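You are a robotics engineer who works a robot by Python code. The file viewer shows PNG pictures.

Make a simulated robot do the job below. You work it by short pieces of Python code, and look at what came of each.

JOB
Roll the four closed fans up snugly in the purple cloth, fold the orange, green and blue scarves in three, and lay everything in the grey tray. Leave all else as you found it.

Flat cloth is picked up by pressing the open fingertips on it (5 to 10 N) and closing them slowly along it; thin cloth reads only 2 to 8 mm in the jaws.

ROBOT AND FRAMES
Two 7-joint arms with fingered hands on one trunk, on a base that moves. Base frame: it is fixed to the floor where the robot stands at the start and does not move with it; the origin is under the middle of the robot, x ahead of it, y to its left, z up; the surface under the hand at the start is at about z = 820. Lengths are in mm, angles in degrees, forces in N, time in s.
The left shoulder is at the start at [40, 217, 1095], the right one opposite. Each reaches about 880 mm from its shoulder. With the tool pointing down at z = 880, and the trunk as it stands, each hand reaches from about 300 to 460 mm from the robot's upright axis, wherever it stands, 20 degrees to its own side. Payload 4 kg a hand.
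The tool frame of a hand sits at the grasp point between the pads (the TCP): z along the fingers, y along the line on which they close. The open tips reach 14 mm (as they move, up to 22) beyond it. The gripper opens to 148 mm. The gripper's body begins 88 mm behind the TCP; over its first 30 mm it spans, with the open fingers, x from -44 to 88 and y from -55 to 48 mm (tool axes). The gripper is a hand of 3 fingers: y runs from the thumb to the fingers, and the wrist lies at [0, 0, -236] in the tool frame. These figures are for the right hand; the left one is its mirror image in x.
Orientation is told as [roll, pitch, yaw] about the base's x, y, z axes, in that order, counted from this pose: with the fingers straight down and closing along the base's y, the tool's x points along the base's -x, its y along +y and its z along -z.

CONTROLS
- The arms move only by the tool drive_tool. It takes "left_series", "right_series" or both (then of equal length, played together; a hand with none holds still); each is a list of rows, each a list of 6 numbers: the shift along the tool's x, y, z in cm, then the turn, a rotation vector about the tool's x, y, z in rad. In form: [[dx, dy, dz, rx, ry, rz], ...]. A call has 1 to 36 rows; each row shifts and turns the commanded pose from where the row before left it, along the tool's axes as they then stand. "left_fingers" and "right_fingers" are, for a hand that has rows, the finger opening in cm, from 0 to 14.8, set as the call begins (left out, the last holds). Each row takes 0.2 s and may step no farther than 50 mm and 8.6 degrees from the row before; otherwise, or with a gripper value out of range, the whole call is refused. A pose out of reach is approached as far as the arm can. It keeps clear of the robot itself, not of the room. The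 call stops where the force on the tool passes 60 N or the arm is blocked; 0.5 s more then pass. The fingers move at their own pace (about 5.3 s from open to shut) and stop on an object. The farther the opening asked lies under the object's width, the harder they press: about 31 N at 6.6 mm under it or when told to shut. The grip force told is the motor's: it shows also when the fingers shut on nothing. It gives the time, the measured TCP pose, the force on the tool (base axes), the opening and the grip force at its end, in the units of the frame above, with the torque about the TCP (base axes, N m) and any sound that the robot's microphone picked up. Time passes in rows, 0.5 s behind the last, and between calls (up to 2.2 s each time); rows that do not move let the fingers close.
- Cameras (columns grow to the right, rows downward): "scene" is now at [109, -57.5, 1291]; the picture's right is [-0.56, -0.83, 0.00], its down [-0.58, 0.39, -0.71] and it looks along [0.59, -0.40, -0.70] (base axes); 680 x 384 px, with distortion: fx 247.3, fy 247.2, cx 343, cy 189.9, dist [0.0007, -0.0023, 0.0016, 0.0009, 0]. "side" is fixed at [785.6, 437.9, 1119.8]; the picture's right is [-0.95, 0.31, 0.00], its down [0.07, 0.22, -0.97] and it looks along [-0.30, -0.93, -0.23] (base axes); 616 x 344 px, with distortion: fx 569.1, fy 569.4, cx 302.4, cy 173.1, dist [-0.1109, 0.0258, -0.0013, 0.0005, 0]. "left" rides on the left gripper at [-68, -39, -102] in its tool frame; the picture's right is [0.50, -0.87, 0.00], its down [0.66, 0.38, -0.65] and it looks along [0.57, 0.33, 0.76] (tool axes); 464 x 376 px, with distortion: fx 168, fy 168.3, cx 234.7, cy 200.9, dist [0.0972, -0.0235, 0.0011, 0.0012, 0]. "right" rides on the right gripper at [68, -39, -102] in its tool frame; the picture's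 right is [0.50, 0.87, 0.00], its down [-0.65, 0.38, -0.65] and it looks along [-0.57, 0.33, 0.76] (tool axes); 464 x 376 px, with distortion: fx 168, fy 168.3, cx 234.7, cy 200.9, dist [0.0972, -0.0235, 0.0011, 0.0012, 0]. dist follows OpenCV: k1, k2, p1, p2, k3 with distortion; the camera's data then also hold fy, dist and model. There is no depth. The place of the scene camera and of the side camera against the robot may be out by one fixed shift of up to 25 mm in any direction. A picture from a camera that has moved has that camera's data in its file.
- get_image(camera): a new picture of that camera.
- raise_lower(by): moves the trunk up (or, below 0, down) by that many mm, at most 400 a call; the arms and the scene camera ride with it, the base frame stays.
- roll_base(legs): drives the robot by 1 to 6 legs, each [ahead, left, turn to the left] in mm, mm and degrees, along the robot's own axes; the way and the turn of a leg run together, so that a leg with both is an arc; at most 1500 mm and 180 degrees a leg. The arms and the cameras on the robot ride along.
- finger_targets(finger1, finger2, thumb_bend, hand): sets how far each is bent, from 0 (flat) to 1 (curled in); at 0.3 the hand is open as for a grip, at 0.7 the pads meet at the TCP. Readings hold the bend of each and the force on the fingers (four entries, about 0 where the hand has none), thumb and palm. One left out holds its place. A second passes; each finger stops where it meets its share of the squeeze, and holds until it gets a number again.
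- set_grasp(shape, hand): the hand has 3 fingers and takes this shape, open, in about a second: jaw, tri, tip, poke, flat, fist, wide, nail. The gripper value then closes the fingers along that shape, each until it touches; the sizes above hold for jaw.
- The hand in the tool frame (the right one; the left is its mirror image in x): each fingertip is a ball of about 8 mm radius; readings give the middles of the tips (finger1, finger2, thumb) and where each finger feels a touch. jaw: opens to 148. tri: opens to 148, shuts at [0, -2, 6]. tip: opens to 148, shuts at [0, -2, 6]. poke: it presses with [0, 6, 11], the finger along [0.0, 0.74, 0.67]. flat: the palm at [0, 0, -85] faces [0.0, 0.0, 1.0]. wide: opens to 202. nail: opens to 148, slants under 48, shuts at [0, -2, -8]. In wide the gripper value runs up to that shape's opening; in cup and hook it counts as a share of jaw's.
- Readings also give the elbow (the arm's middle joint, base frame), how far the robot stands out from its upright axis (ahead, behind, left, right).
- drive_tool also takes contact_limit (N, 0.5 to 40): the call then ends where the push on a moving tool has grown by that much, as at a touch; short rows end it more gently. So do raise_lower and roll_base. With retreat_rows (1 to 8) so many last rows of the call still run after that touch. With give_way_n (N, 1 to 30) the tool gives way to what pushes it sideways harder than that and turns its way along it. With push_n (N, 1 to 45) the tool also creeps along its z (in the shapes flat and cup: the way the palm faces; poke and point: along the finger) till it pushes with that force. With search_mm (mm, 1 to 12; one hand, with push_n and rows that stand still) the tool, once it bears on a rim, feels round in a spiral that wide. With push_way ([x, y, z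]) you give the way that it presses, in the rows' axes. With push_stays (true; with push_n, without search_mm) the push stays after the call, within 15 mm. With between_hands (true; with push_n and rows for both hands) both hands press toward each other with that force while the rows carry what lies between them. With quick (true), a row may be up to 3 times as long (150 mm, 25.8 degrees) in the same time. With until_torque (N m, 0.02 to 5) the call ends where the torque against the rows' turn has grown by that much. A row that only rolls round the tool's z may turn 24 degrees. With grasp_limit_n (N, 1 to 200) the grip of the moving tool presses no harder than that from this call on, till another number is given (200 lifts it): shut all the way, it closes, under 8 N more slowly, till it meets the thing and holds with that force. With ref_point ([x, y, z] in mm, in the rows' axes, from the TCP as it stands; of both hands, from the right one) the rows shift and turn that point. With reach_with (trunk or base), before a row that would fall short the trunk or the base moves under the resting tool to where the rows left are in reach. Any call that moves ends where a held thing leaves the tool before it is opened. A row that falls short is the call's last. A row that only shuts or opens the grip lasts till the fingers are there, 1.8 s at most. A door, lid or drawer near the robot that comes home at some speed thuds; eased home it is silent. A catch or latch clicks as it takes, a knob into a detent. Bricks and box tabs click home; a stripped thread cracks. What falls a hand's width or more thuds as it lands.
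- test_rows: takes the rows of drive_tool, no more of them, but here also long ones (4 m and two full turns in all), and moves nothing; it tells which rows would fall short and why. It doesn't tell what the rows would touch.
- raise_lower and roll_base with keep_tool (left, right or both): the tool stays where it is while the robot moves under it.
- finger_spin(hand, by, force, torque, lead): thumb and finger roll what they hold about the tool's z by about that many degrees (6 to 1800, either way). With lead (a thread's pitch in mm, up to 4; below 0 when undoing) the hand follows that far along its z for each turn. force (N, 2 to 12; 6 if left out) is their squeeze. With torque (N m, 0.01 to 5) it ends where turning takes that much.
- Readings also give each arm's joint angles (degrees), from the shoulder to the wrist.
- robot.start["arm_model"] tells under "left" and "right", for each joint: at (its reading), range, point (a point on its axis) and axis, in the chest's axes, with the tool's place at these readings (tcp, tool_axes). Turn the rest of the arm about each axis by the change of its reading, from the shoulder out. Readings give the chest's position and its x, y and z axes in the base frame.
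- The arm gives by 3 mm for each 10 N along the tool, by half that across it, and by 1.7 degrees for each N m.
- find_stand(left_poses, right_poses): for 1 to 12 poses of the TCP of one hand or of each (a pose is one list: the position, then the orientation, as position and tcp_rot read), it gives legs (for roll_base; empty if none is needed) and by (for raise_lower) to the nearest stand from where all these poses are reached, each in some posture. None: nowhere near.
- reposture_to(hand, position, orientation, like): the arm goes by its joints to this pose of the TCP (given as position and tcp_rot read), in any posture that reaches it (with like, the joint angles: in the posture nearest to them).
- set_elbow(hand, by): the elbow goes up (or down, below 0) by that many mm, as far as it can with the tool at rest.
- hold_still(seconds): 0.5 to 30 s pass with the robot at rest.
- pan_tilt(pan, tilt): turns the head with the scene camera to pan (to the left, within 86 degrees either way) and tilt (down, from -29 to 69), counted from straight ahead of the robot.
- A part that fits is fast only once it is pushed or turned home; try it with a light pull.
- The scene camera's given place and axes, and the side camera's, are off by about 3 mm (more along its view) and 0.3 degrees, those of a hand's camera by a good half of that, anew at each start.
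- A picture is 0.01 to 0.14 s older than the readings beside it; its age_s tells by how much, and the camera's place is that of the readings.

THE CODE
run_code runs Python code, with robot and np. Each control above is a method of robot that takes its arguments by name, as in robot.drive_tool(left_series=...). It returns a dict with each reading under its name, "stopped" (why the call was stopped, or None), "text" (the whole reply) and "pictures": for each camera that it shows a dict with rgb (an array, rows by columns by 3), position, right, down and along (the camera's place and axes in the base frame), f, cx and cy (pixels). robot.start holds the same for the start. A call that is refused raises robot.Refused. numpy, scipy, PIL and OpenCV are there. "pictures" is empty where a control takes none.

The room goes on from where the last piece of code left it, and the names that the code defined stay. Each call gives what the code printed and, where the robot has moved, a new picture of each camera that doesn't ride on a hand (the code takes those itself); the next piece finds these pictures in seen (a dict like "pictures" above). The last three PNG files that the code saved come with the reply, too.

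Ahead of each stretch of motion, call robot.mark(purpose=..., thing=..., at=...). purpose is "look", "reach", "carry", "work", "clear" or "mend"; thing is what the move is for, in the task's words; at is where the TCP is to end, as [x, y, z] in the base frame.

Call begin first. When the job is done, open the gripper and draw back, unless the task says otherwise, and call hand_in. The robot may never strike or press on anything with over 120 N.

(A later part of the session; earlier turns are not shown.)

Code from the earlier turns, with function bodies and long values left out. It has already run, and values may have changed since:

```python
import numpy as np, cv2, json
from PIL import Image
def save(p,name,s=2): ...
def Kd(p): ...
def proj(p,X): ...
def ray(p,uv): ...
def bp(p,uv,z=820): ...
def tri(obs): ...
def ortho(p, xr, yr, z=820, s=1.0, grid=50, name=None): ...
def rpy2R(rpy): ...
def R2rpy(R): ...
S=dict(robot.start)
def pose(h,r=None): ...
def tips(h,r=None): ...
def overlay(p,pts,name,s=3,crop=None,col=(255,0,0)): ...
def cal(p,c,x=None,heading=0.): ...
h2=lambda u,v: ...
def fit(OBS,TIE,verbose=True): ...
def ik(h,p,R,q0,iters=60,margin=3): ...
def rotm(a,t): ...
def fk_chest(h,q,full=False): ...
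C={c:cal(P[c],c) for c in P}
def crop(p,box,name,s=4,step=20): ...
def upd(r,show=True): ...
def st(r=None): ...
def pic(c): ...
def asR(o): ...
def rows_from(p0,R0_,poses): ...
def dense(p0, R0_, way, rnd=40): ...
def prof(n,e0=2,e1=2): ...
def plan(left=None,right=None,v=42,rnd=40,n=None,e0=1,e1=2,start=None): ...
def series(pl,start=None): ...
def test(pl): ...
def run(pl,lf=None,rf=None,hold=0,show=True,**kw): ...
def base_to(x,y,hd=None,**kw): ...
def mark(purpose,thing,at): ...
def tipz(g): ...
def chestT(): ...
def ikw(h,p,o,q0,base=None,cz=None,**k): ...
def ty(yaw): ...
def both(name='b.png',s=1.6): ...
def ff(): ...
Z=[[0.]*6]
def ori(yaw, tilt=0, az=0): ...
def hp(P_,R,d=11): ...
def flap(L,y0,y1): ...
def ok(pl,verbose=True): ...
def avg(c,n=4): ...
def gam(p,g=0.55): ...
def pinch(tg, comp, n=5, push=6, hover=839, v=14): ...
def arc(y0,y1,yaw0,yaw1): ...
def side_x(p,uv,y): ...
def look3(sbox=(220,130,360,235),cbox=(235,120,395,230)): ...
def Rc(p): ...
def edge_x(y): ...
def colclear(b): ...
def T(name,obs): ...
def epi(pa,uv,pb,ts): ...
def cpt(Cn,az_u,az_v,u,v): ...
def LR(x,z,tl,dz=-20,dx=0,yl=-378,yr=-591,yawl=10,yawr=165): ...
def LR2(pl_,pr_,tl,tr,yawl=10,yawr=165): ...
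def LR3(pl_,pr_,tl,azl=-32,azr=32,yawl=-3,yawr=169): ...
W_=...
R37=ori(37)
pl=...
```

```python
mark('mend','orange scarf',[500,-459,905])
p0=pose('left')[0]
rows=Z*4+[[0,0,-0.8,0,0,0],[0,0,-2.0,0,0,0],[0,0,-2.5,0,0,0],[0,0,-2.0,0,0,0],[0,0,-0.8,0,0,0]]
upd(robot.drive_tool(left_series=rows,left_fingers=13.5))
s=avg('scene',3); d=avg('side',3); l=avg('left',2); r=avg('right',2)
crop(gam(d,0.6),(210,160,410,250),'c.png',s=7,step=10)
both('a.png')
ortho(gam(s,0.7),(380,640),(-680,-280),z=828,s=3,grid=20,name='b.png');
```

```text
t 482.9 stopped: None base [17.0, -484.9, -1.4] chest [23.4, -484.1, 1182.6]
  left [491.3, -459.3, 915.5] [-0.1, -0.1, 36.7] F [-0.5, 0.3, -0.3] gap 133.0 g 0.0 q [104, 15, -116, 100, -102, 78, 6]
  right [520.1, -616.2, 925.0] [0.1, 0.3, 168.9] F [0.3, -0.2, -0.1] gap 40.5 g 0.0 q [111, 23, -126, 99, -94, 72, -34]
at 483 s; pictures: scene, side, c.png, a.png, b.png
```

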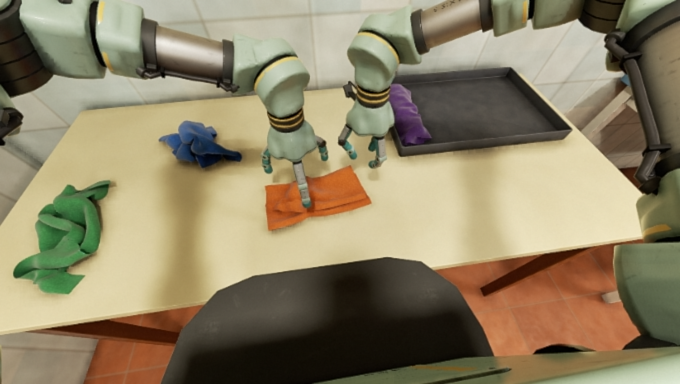

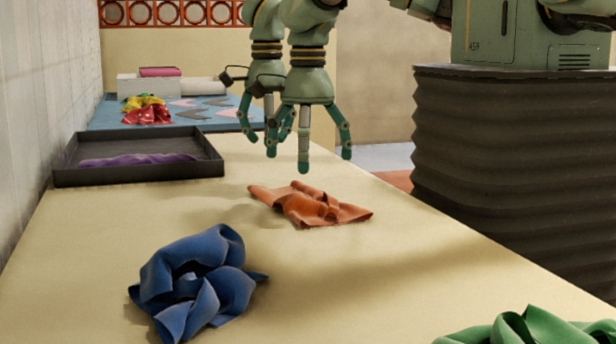

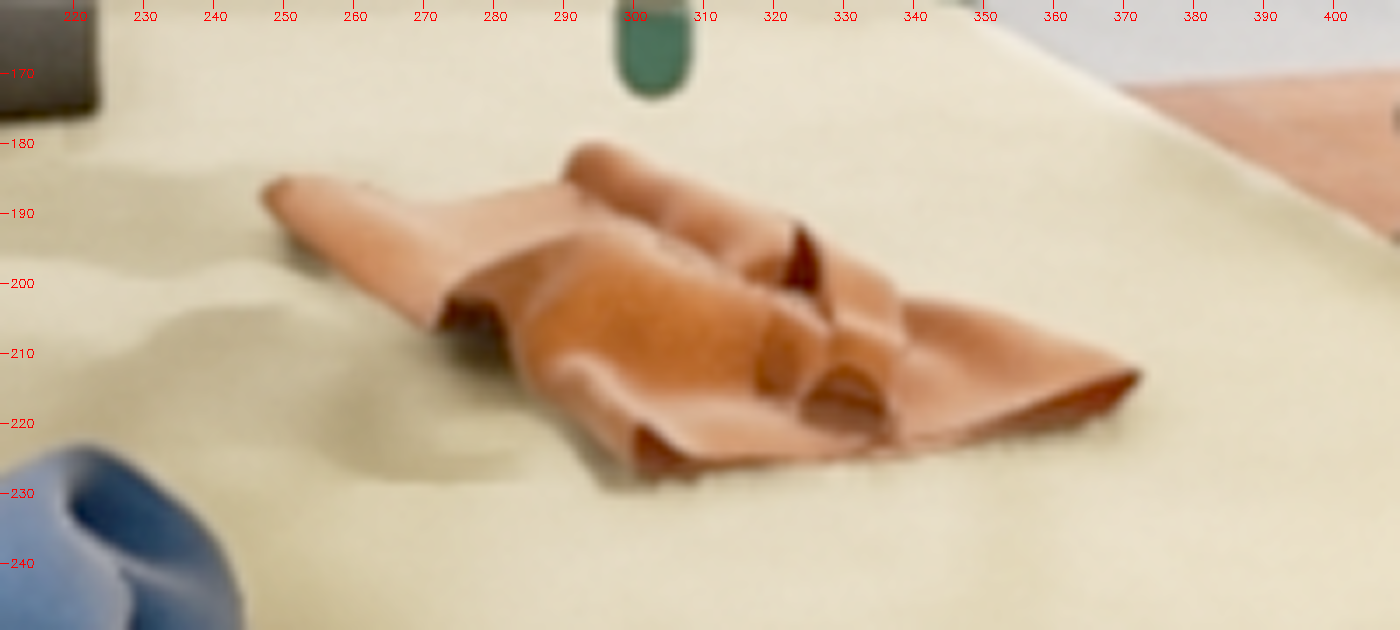

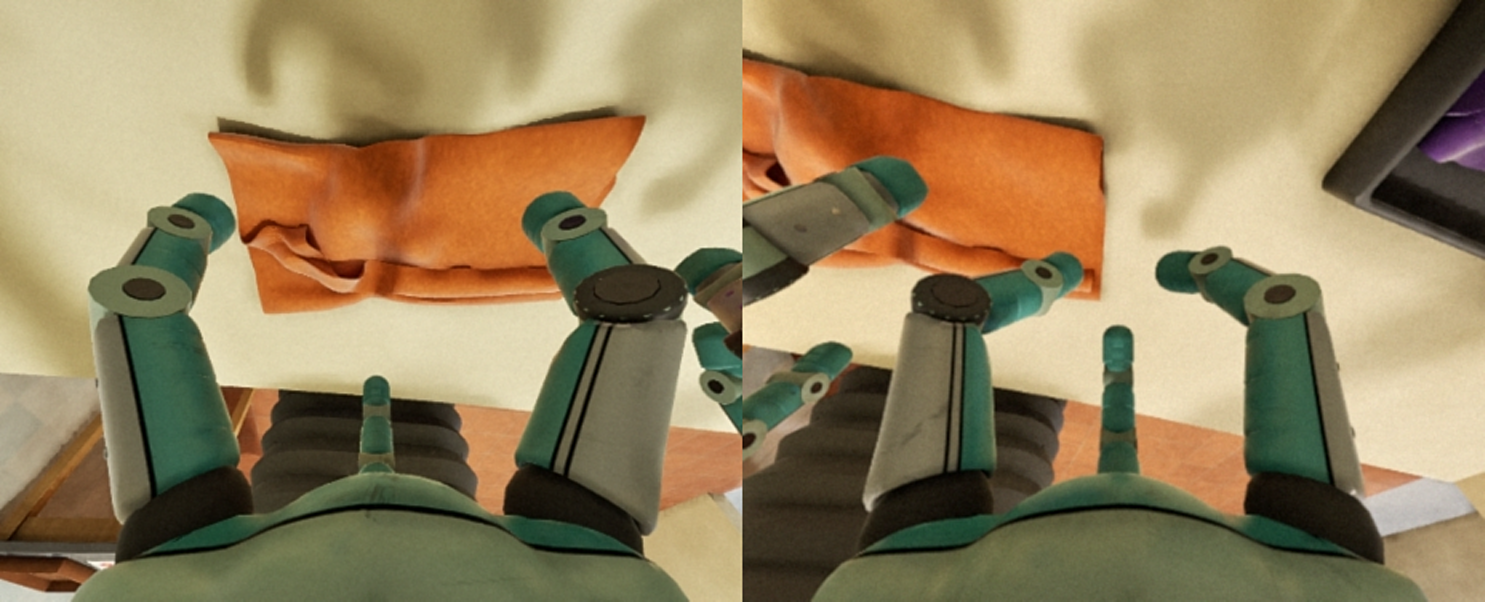

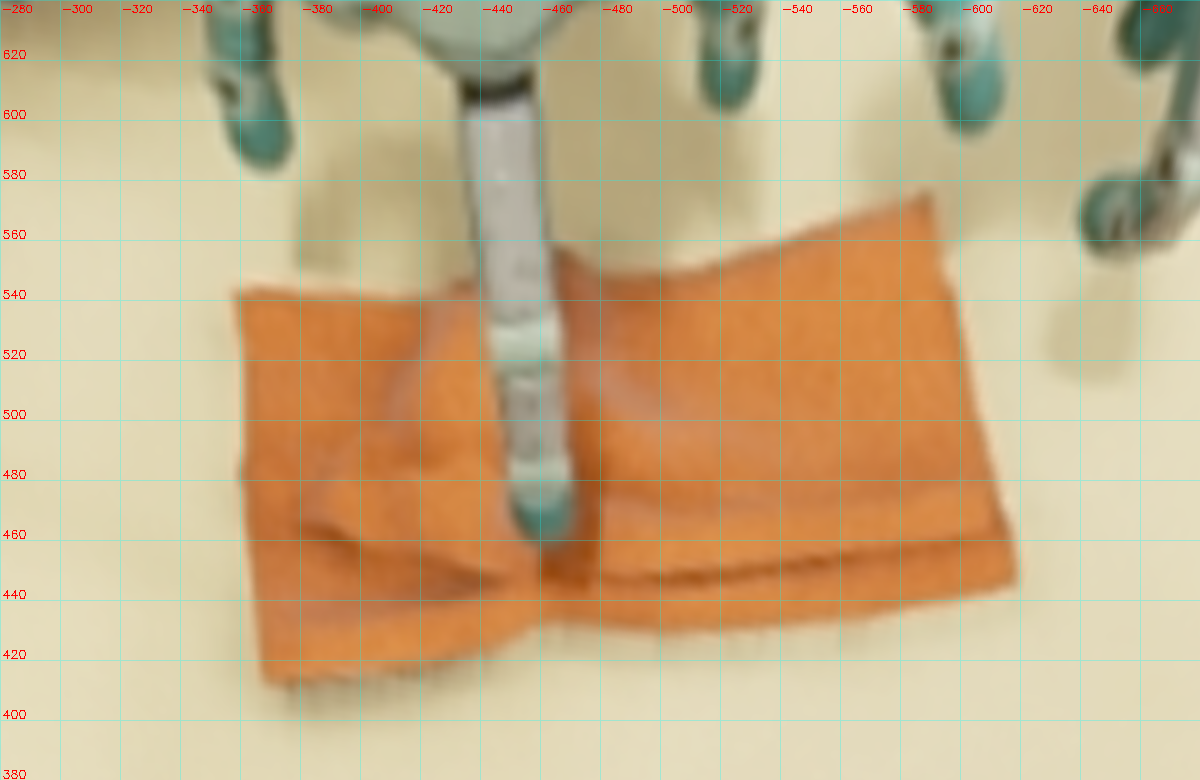

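```python
st()
avg('scene',4);avg('side',4);both('a.png',2)
save(gam(C['scene'],0.7),'b.png',2)
ortho(gam(C['scene'],0.7),(300,950),(-900,250),z=825,s=1.4,name='c.png')
```

```text
t 482.9 stopped: None base [17.0, -484.9, -1.4] chest [23.4, -484.1, 1182.6]
  left [491.3, -459.3, 915.5] [-0.1, -0.1, 36.7] F [-0.5, 0.3, -0.3] gap 133.0 g 0.0 q [104, 15, -116, 100, -102, 78, 6]
  right [520.1, -616.2, 925.0] [0.1, 0.3, 168.9] F [0.3, -0.2, -0.1] gap 40.5 g 0.0 q [111, 23, -126, 99, -94, 72, -34]
at 483 s; pictures: a.png, b.png, c.png
```

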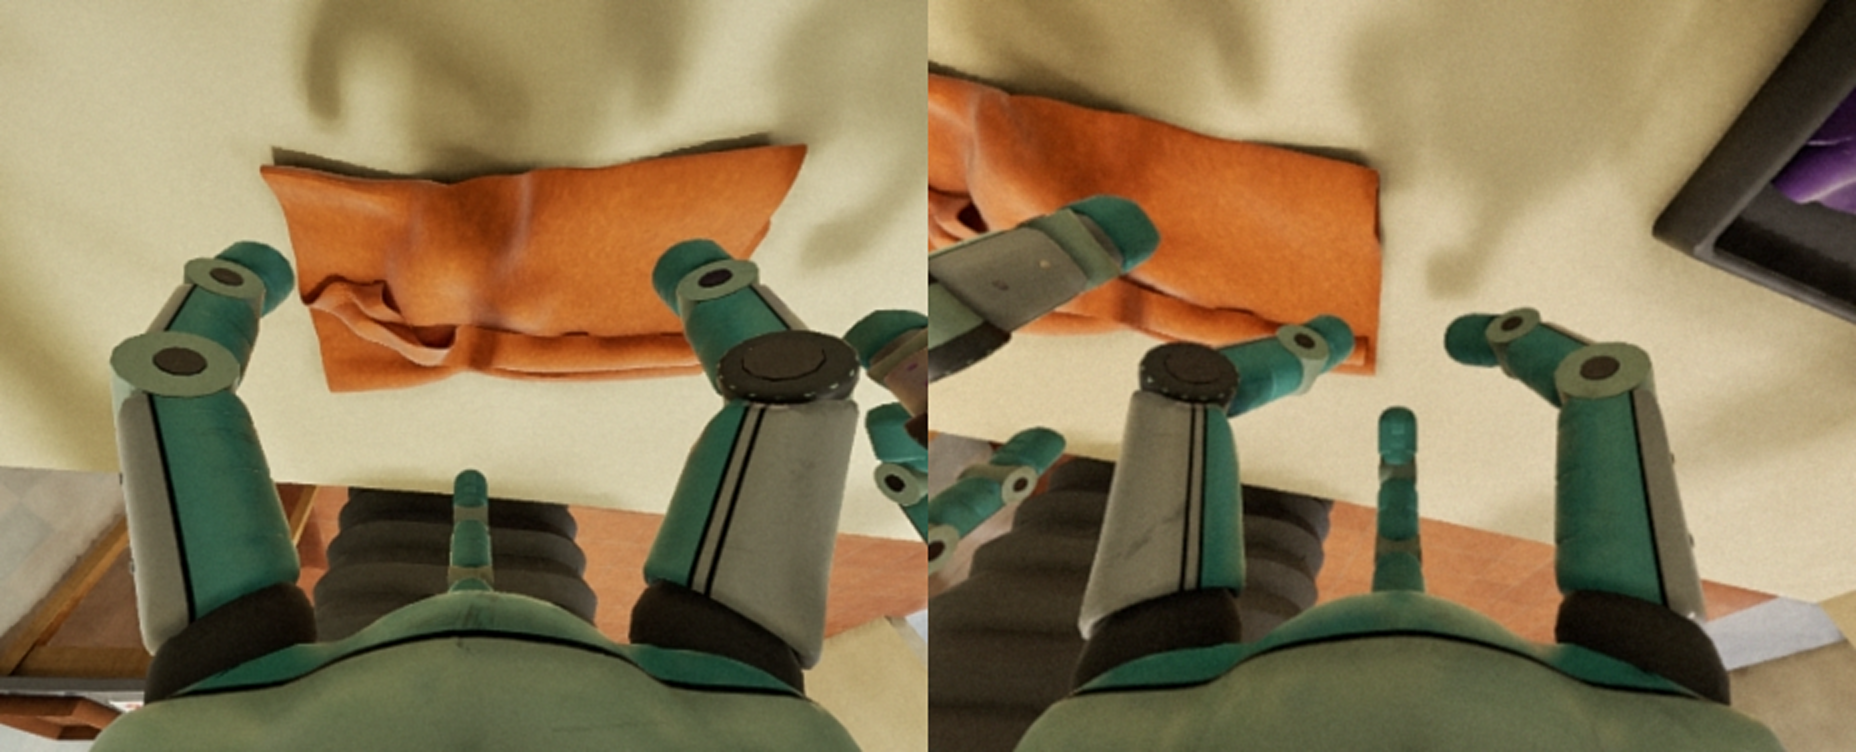

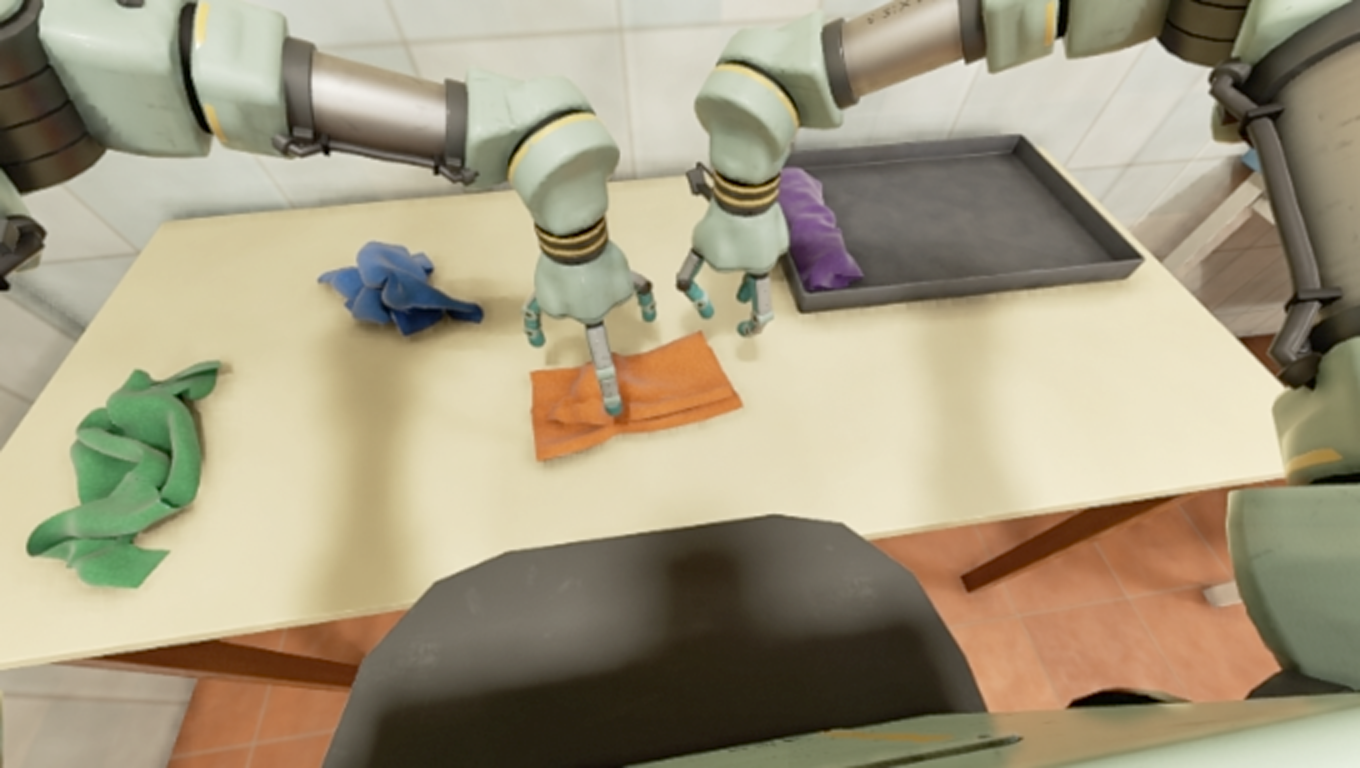

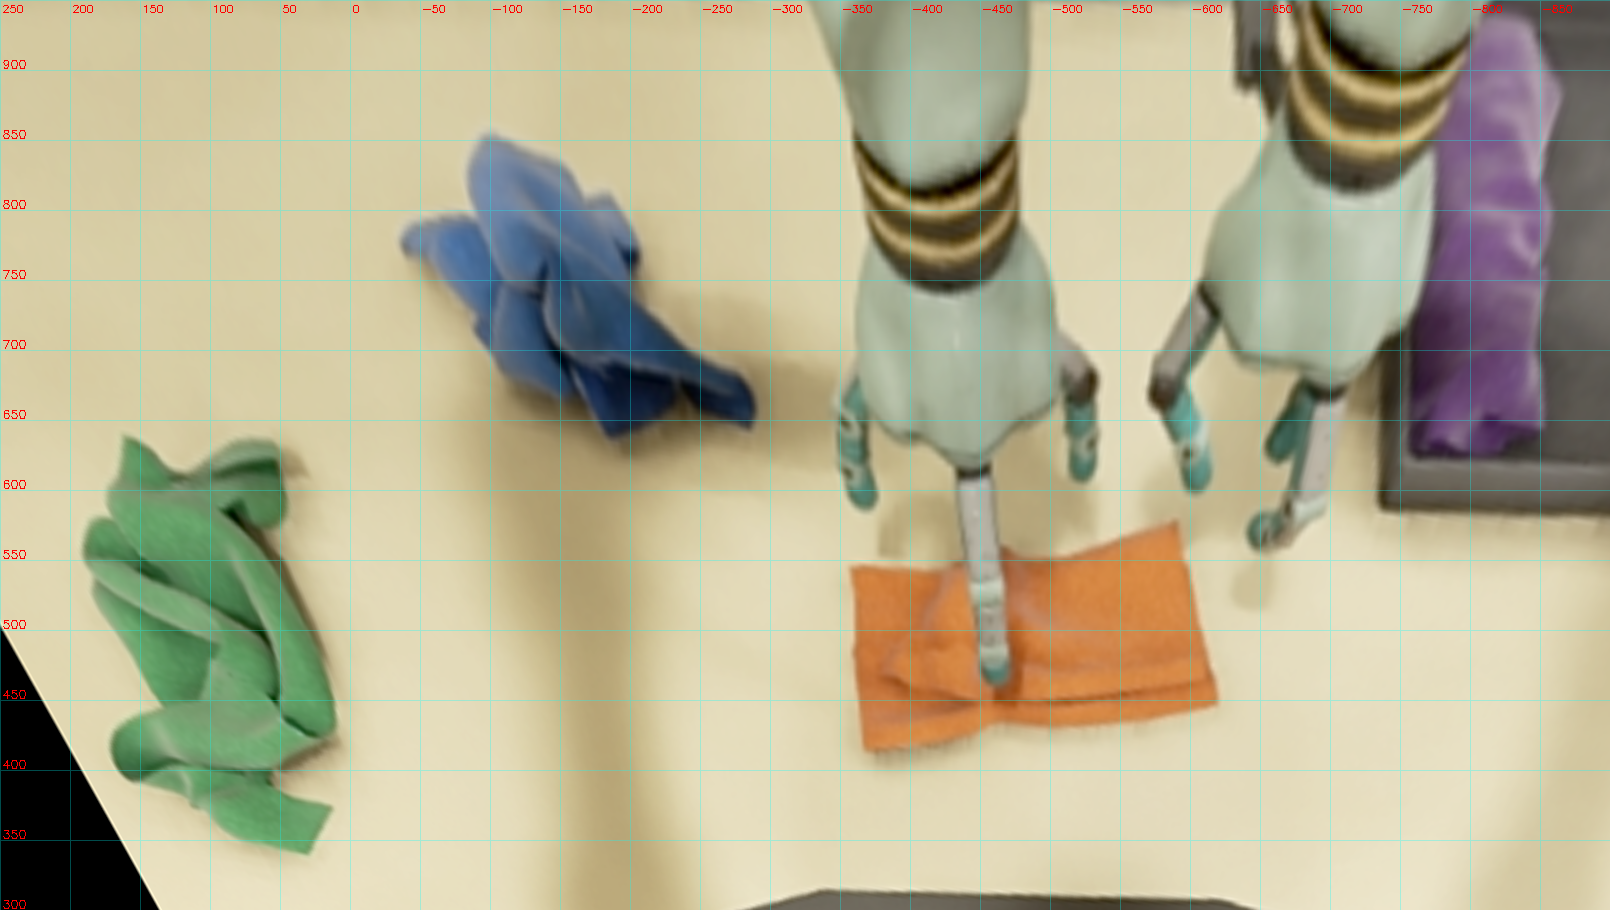

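```python
avg('left',6);avg('right',6)
a=ortho(gam(C['left'],0.9),(380,620),(-660,-320),z=828,s=4,name='a.png',grid=20)
b=ortho(gam(C['right'],0.9),(380,620),(-660,-320),z=828,s=4,name='b.png',grid=20)
crop(gam(avg('side',6),0.5),(220,150,380,235),'c.png',s=9,step=10)
```

```text
at 483 s; pictures: a.png, b.png, c.png
```

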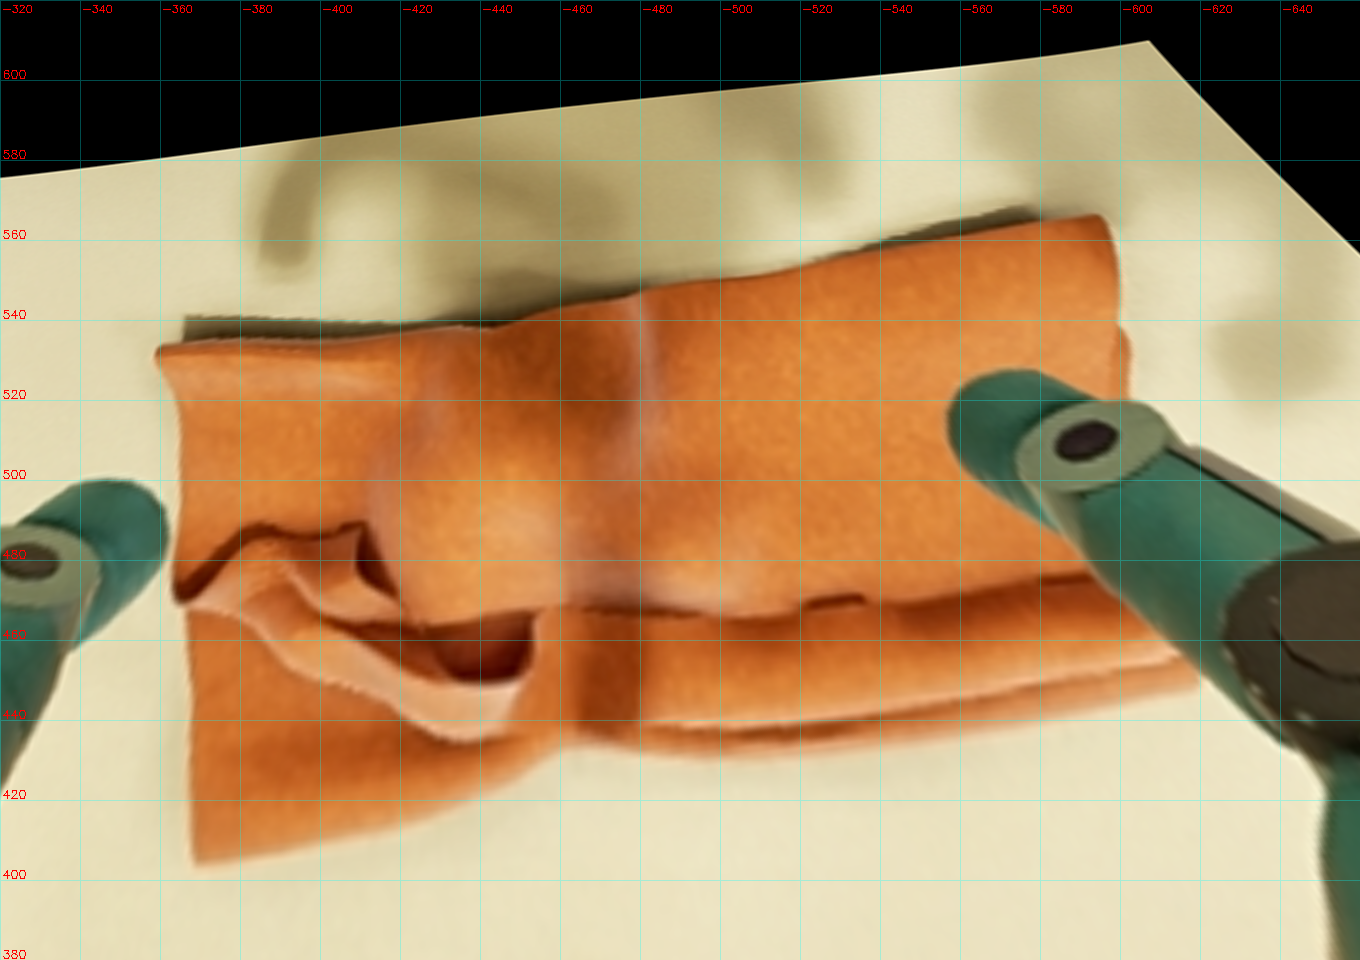

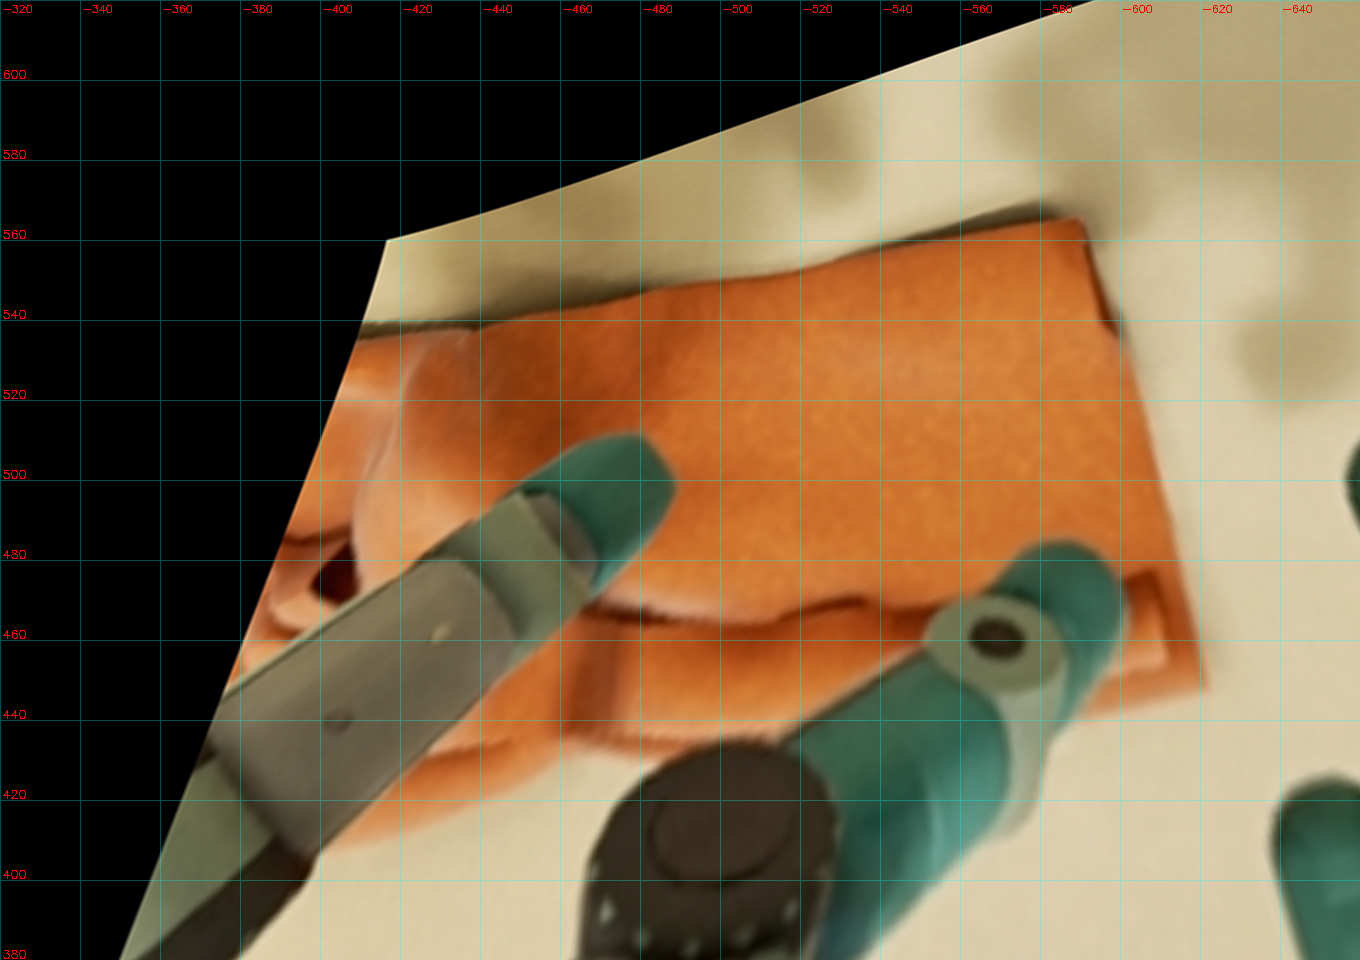

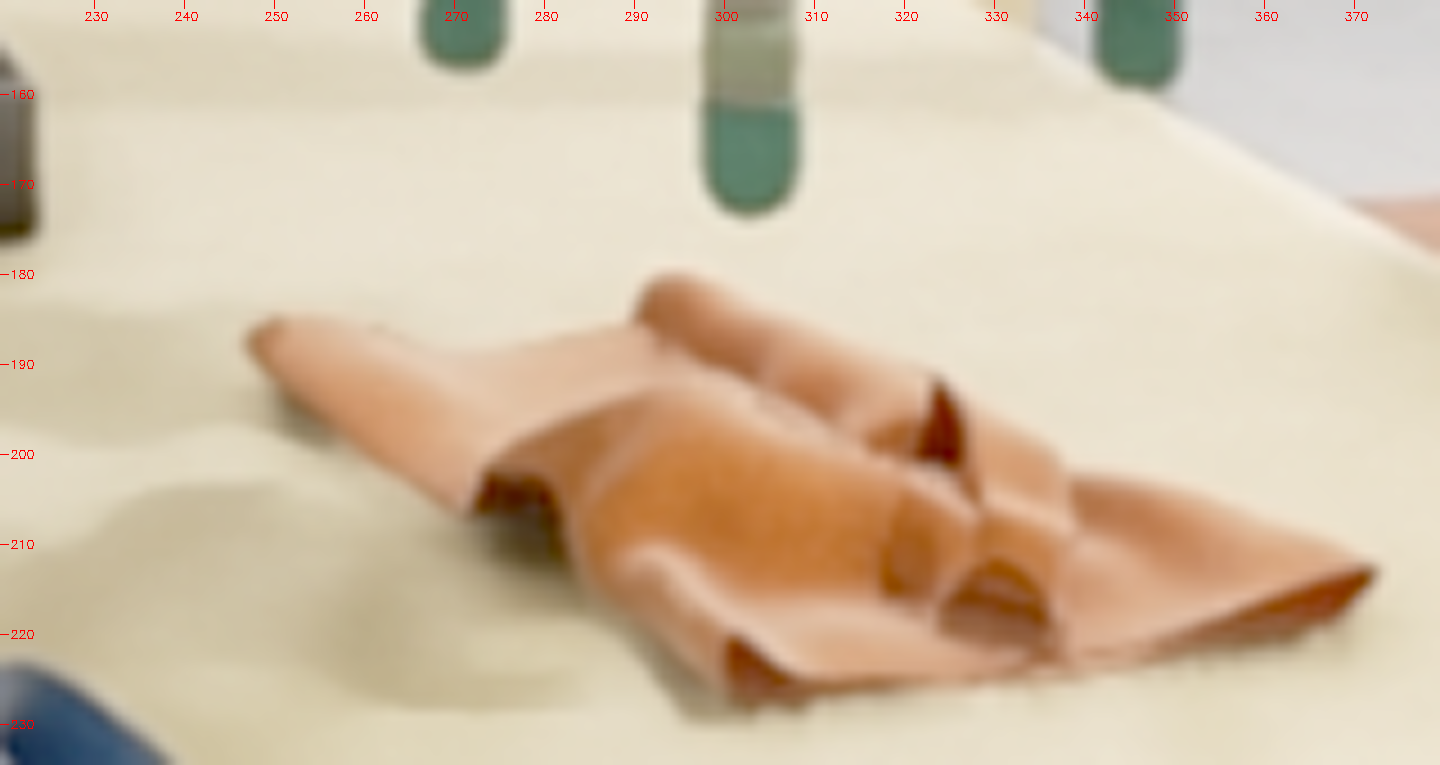

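```python
print(S['left_fingertips'],S['right_fingertips'])
cr=cpt((565,-591),194.8,104.8,52,28);print(cr)
qL=np.array(S['left_joint angles']);qR=np.array(S['right_joint angles'])
for x in (780,800,826):
  for cz in (1183,1120,1060):
    for t in (20,30,40):
        a=ikw('left',hp([x,-885,832],ori(3,t,0),13)[0],ori(3,t,0),qL,base=(15,-985,0),cz=cz)
        print(x,cz,t,a)
```

```text
[[-65.2, 38.0, 5.3], [64.0, 37.3, 6.8], [0.1, -75.9, 6.4]] [[25.1, 13.6, 4.9], [-24.2, 14.1, 6.0], [-0.4, -28.1, 6.8]]
[ 507.57270257 -577.21212453]
780 1183 20 (array([  80.30751226,   -7.9614365 , -122.79283369,    5.73076636,
        -82.04944489,   68.04912255,  -90.93570841]), np.float64(0.06538825343468004))
780 1183 30 (array([  85.03504837,    3.73604502, -118.98014809,   38.53671646,
       -105.12380776,   51.97204769,  -56.06828185]), np.float64(5.321013201898639e-05))
780 1183 40 (array([  87.50737375,    7.92562866, -125.54769577,   54.86783056,
       -125.98917602,   43.25874183,  -24.65462638]), np.float64(3.424000092395593e-05))
780 1120 20 (array([  89.72836709,   -2.91769456, -124.06809369,   20.66136561,
        -84.3186551 ,   69.97352374,  -83.35555871]), np.float64(0.02868763930237495))
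780 1120 30 (array([  92.33163979,    6.26051419, -119.00260909,   45.76721241,
       -104.98096705,   57.00209324,  -55.57013586]), np.float64(0.0006201060834369758))
780 1120 40 (array([  94.50617146,   10.22353432, -124.1395899 ,   61.16557465,
       -123.47445908,   48.28124323,  -28.09120811]), np.float64(0.0004747162715771746))
780 1060 20 (array([  93.90811832,   -4.29447753, -121.53056629,   16.59986754,
        -86.88315112,   78.12338448,  -89.08550131]), np.float64(0.01783707143860258))
780 1060 30 (array([  98.29194119,    7.24166593, -118.30012039,   48.26699066,
       -103.19287112,   62.13854578,  -58.51156668]), np.float64(0.000821285400314511))
780 1060 40 (array([ 100.45586536,   11.5657691 , -122.44052721,   64.10166789,
       -119.51937196,   52.73008735,  -33.30497353]), np.float64(0.0006555728501665266))
800 1183 20 (array([  79.99187166,   -7.68371157, -121.36788259,    5.        ,
        -81.47455949,   67.65530954,  -92.12432385]), np.float64(0.13157640729280518))
800 1183 30 (array([  79.17090965,   -6.14350449, -112.98324694,   10.89467668,
        -96.3814167 ,   55.09107266,  -79.35186546]), np.float64(0.002440659375830178))
800 1183 40 (array([  84.82337616,    5.17600823, -122.97066526,   44.61793085,
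       -118.82624455,   41.90244836,  -35.18134852]), np.float64(0.00024276297063430136))
800 1120 20 (array([  86.66457579,   -6.9931019 , -124.56940873,    8.16235186,
        -79.90786172,   72.80267453,  -92.4337399 ]), np.float64(0.10086477509112947))
800 1120 30 (array([  88.96962966,    1.26670931, -116.48076307,   30.86598476,
       -100.11745186,   58.65537902,  -67.72345618]), np.float64(0.0004799788189006705))
800 1120 40 (array([  92.11643342,    7.80257258, -122.15460882,   52.10946983,
       -117.98708494,   47.2791634 ,  -36.59482609]), np.float64(6.258547038830949e-05))
800 1060 20 (array([  95.75853856,   -2.32042166, -126.14530826,   22.18873385,
        -79.9553794 ,   73.62306559,  -85.78454536]), np.float64(0.08598342738441128))
800 1060 30 (array([  95.22740882,    2.67032049, -116.54736007,   34.72407337,
        -99.3793819 ,   63.77645944,  -68.92250975]), np.float64(0.000342893537159259))
800 1060 40 (array([  98.14803132,    9.18514427, -120.79995171,   55.47211076,
       -115.07701459,   52.08234047,  -40.8281527 ]), np.float64(5.3344682129676714e-05))
826 1183 20 (array([  79.79249898,   -7.04183973, -119.90986146,    5.        ,
        -80.48075193,   66.84186072,  -92.98790296]), np.float64(0.21913324997075437))
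826 1183 30 (array([  77.76501576,   -7.56128431, -118.64559896,    5.        ,
        -85.04960756,   54.9088474 ,  -85.53337768]), np.float64(0.11501521745813931))
826 1183 40 (array([  79.04840725,   -2.2266992 , -116.05148242,   21.4098516 ,
       -105.54487781,   41.57651266,  -59.24239654]), np.float64(0.00048701126714008715))
826 1120 20 (array([  86.04286896,   -6.95249634, -122.50163614,    6.57350755,
        -79.2935965 ,   72.30068919,  -94.13700852]), np.float64(0.1861153326406464))
826 1120 30 (array([  83.81206317,   -8.06695767, -119.87324111,    5.        ,
        -84.69860895,   61.47586212,  -88.1781932 ]), np.float64(0.06933507919025518))
826 1120 40 (array([  88.05812281,    2.9775253 , -118.36750601,   36.180258  ,
       -109.46687756,   46.86114328,  -51.67308712]), np.float64(9.536124527459544e-05))
826 1060 20 (array([  92.04176715,   -6.35974088, -125.07245515,    9.10969801,
        -78.09822677,   76.26126568,  -94.41288017]), np.float64(0.16844871514860263))
826 1060 30 (array([  89.81723602,   -7.71822318, -122.08732549,    6.64807669,
        -83.30967032,   67.19386301,  -89.79278879]), np.float64(0.05310000706844133))
826 1060 40 (array([  94.46287207,    4.78580759, -117.89387928,   41.08666492,
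       -108.4881655 ,   51.96923344,  -53.3734773 ]), np.float64(3.9007355914811804e-05))
at 483 s; pictures: none, as the robot has not moved
```

```python
Rw=ori(30,24,0)
cands=np.array([[-23.5,13.5,5.5],[23.5,13.5,5.5],[0,-27,6.5]])
print((cands@Rw.T).round(1))
tipw=cands[np.argmin((cands@Rw.T)[:,2])]
def WT(b,R=Rw,t=None): return (np.array(b,float)-R@(tipw if t is None else t),R)
Rr=ori(195)
pl=plan(left=[WT([490,-391,880])],right=[([cr[0],cr[1],880],Rr),([cr[0],cr[1],850],Rr)],n=8)
pl2=plan(left=[WT([490,-391,880]),WT([490,-391,835]),WT([420,-391,835])])
print(ok(pl),ok(pl2))
if ok(pl) and ok(pl2):
    mark('reach','orange scarf',[cr[0],cr[1],838])
    run(pl,lf=38,rf=40)
    pinch({'right':(cr,Rr)},{'right':(0,0)},n=5,push=8,hover=843)
    look3()
```

```text
[[ 14.7  23.4   0.5]
 [-22.5  -0.1 -16. ]
 [ 15.  -23.4  -0.4]]
True True
t 485.2 stopped: None base [17.0, -484.9, -1.4] chest [23.4, -483.4, 1183.3]
  left [512.4, -390.5, 896.4] [-12.9, -20.5, 32.6] F [0.1, 0.0, 0.0] gap 34.4 g 0.0 q [107, 22, -127, 121, -139, 72, 30]
  right [507.4, -576.7, 850.1] [0.1, -0.1, -165.2] F [0.7, 0.1, -0.3] gap 40.5 g 0.0 q [102, 16, -127, 97, -99, 65, -50]
   err left [-0.1  0.4  0.4] 0.4 rows 8
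   err right [-0.2  0.5  0.1] 0.2 rows 8
press {'right': (837.4, [0.9, -0.8, 8.8])}
t 491.1 stopped: None base [17.0, -484.9, -1.4] chest [22.7, -483.4, 1183.4]
  left [512.2, -390.5, 896.5] [-12.9, -20.6, 32.6] F [0.4, 0.1, -0.2] gap 38.9 g 0.1 q [107, 22, -127, 121, -139, 72, 30]
  right [507.8, -576.4, 837.5] [0.2, 0.1, -164.7] F [0.9, -0.2, 7.6] gap 1.1 g 30.5 q [101, 16, -128, 96, -100, 64, -50]
at 491 s; pictures: scene, side, a.png, c.png, b.png
```

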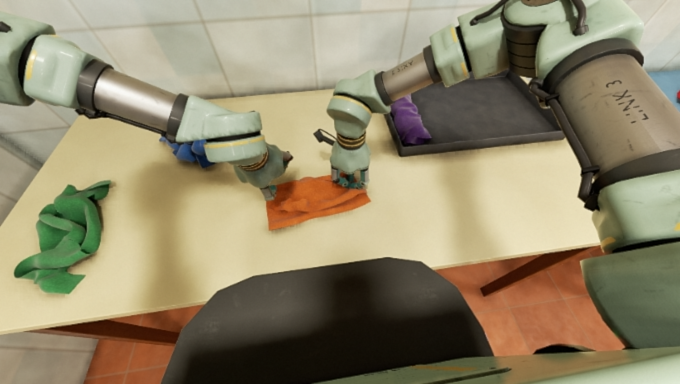

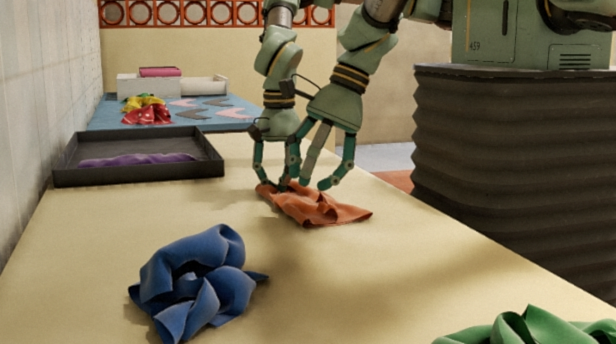

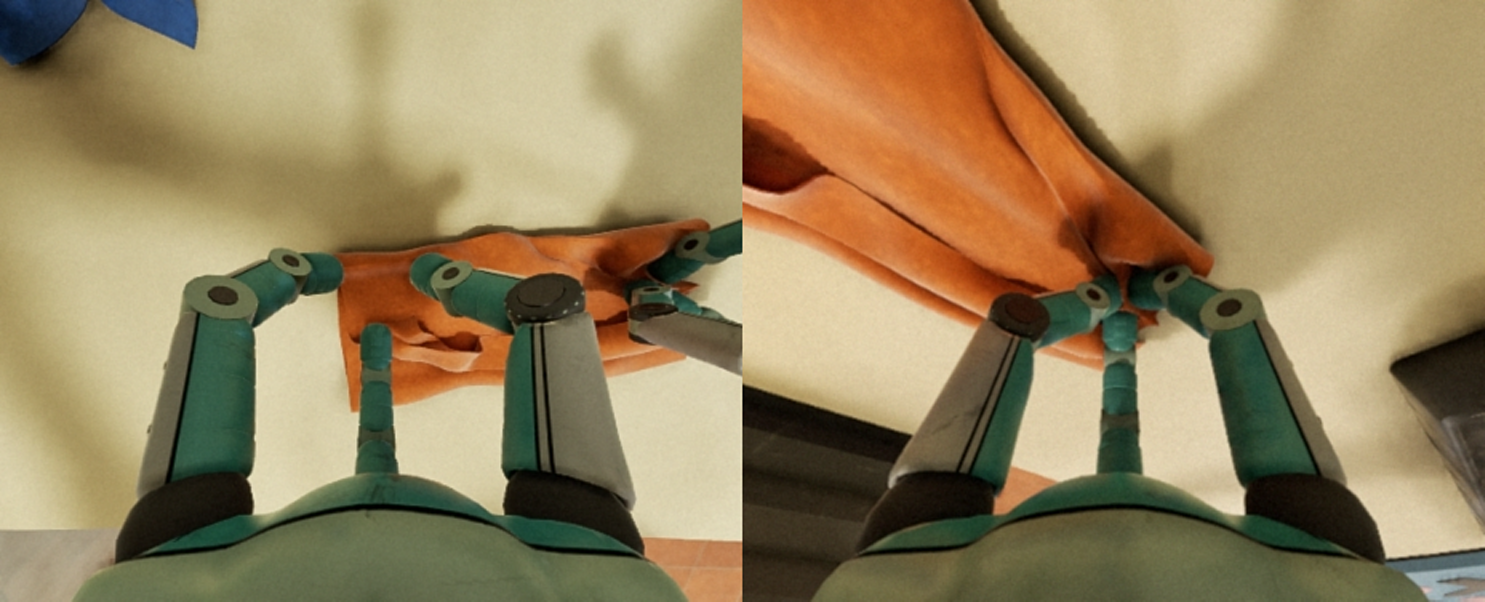

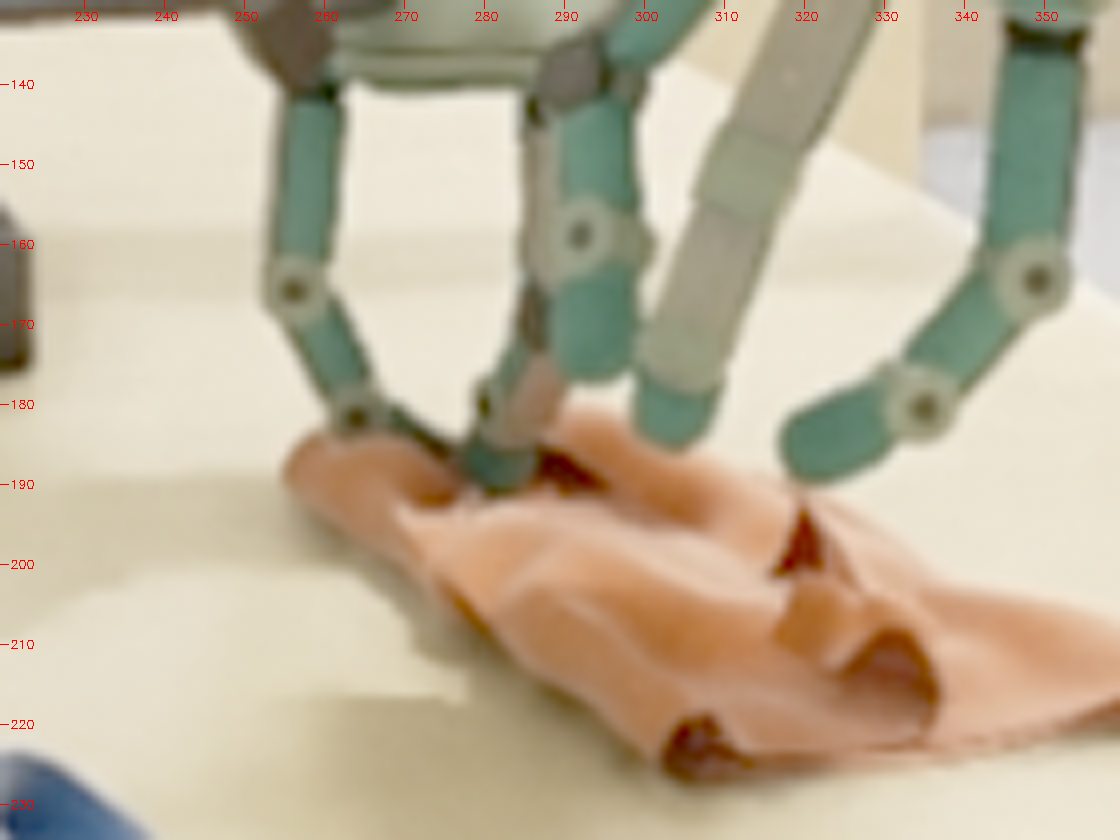

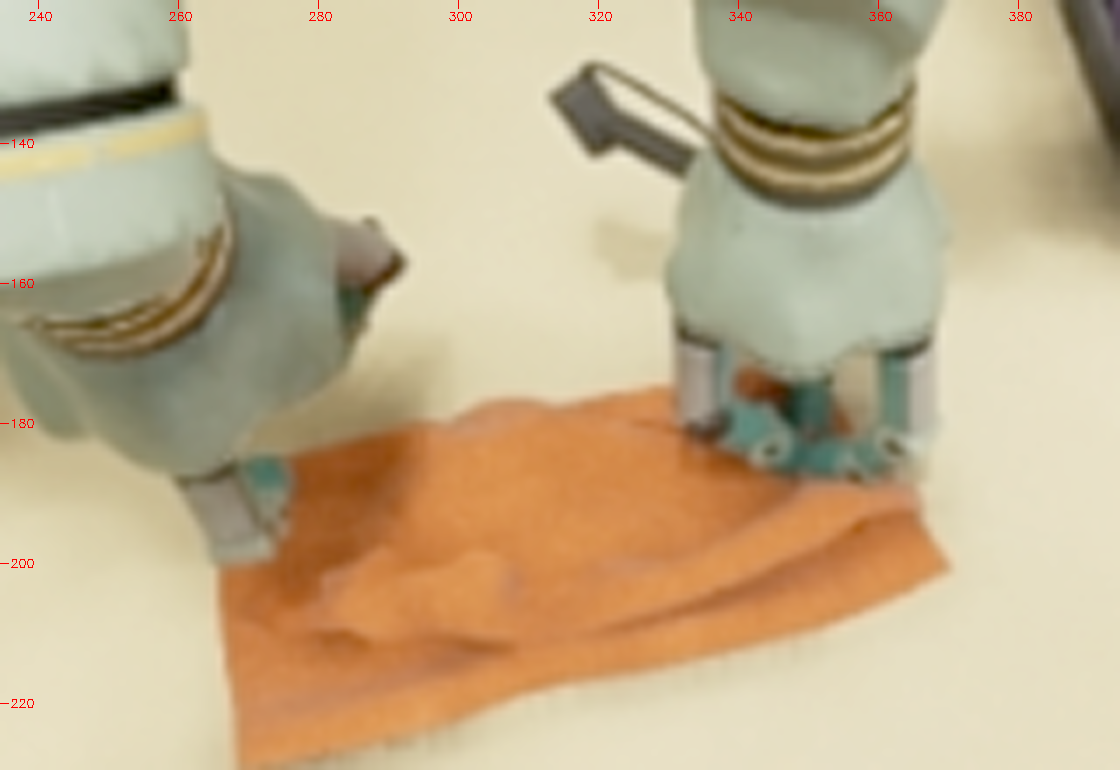

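```python
avg('left',5)
a=ortho(gam(C['left'],0.9),(380,620),(-660,-320),z=832,s=4,name='a.png',grid=20)
b=ortho(gam(C['scene'],0.9),(380,620),(-660,-320),z=832,s=4,name='b.png',grid=20)
print(side_x(C['side'],[[302,223],[324,217],[331,209],[336.5,217],[335,222]],-365))
print(tips('left').round(1))
```

```text
[[ 529.3 -365.   827.8]
 [ 493.  -365.   834.1]
 [ 481.5 -365.   846.1]
 [ 472.  -365.   832.1]
 [ 474.4 -365.   824. ]]
[[ 526.3 -366.6  895.3]
 [ 490.7 -391.2  880.8]
 [ 527.8 -413.   896.3]]
at 491 s; pictures: a.png, b.png
```

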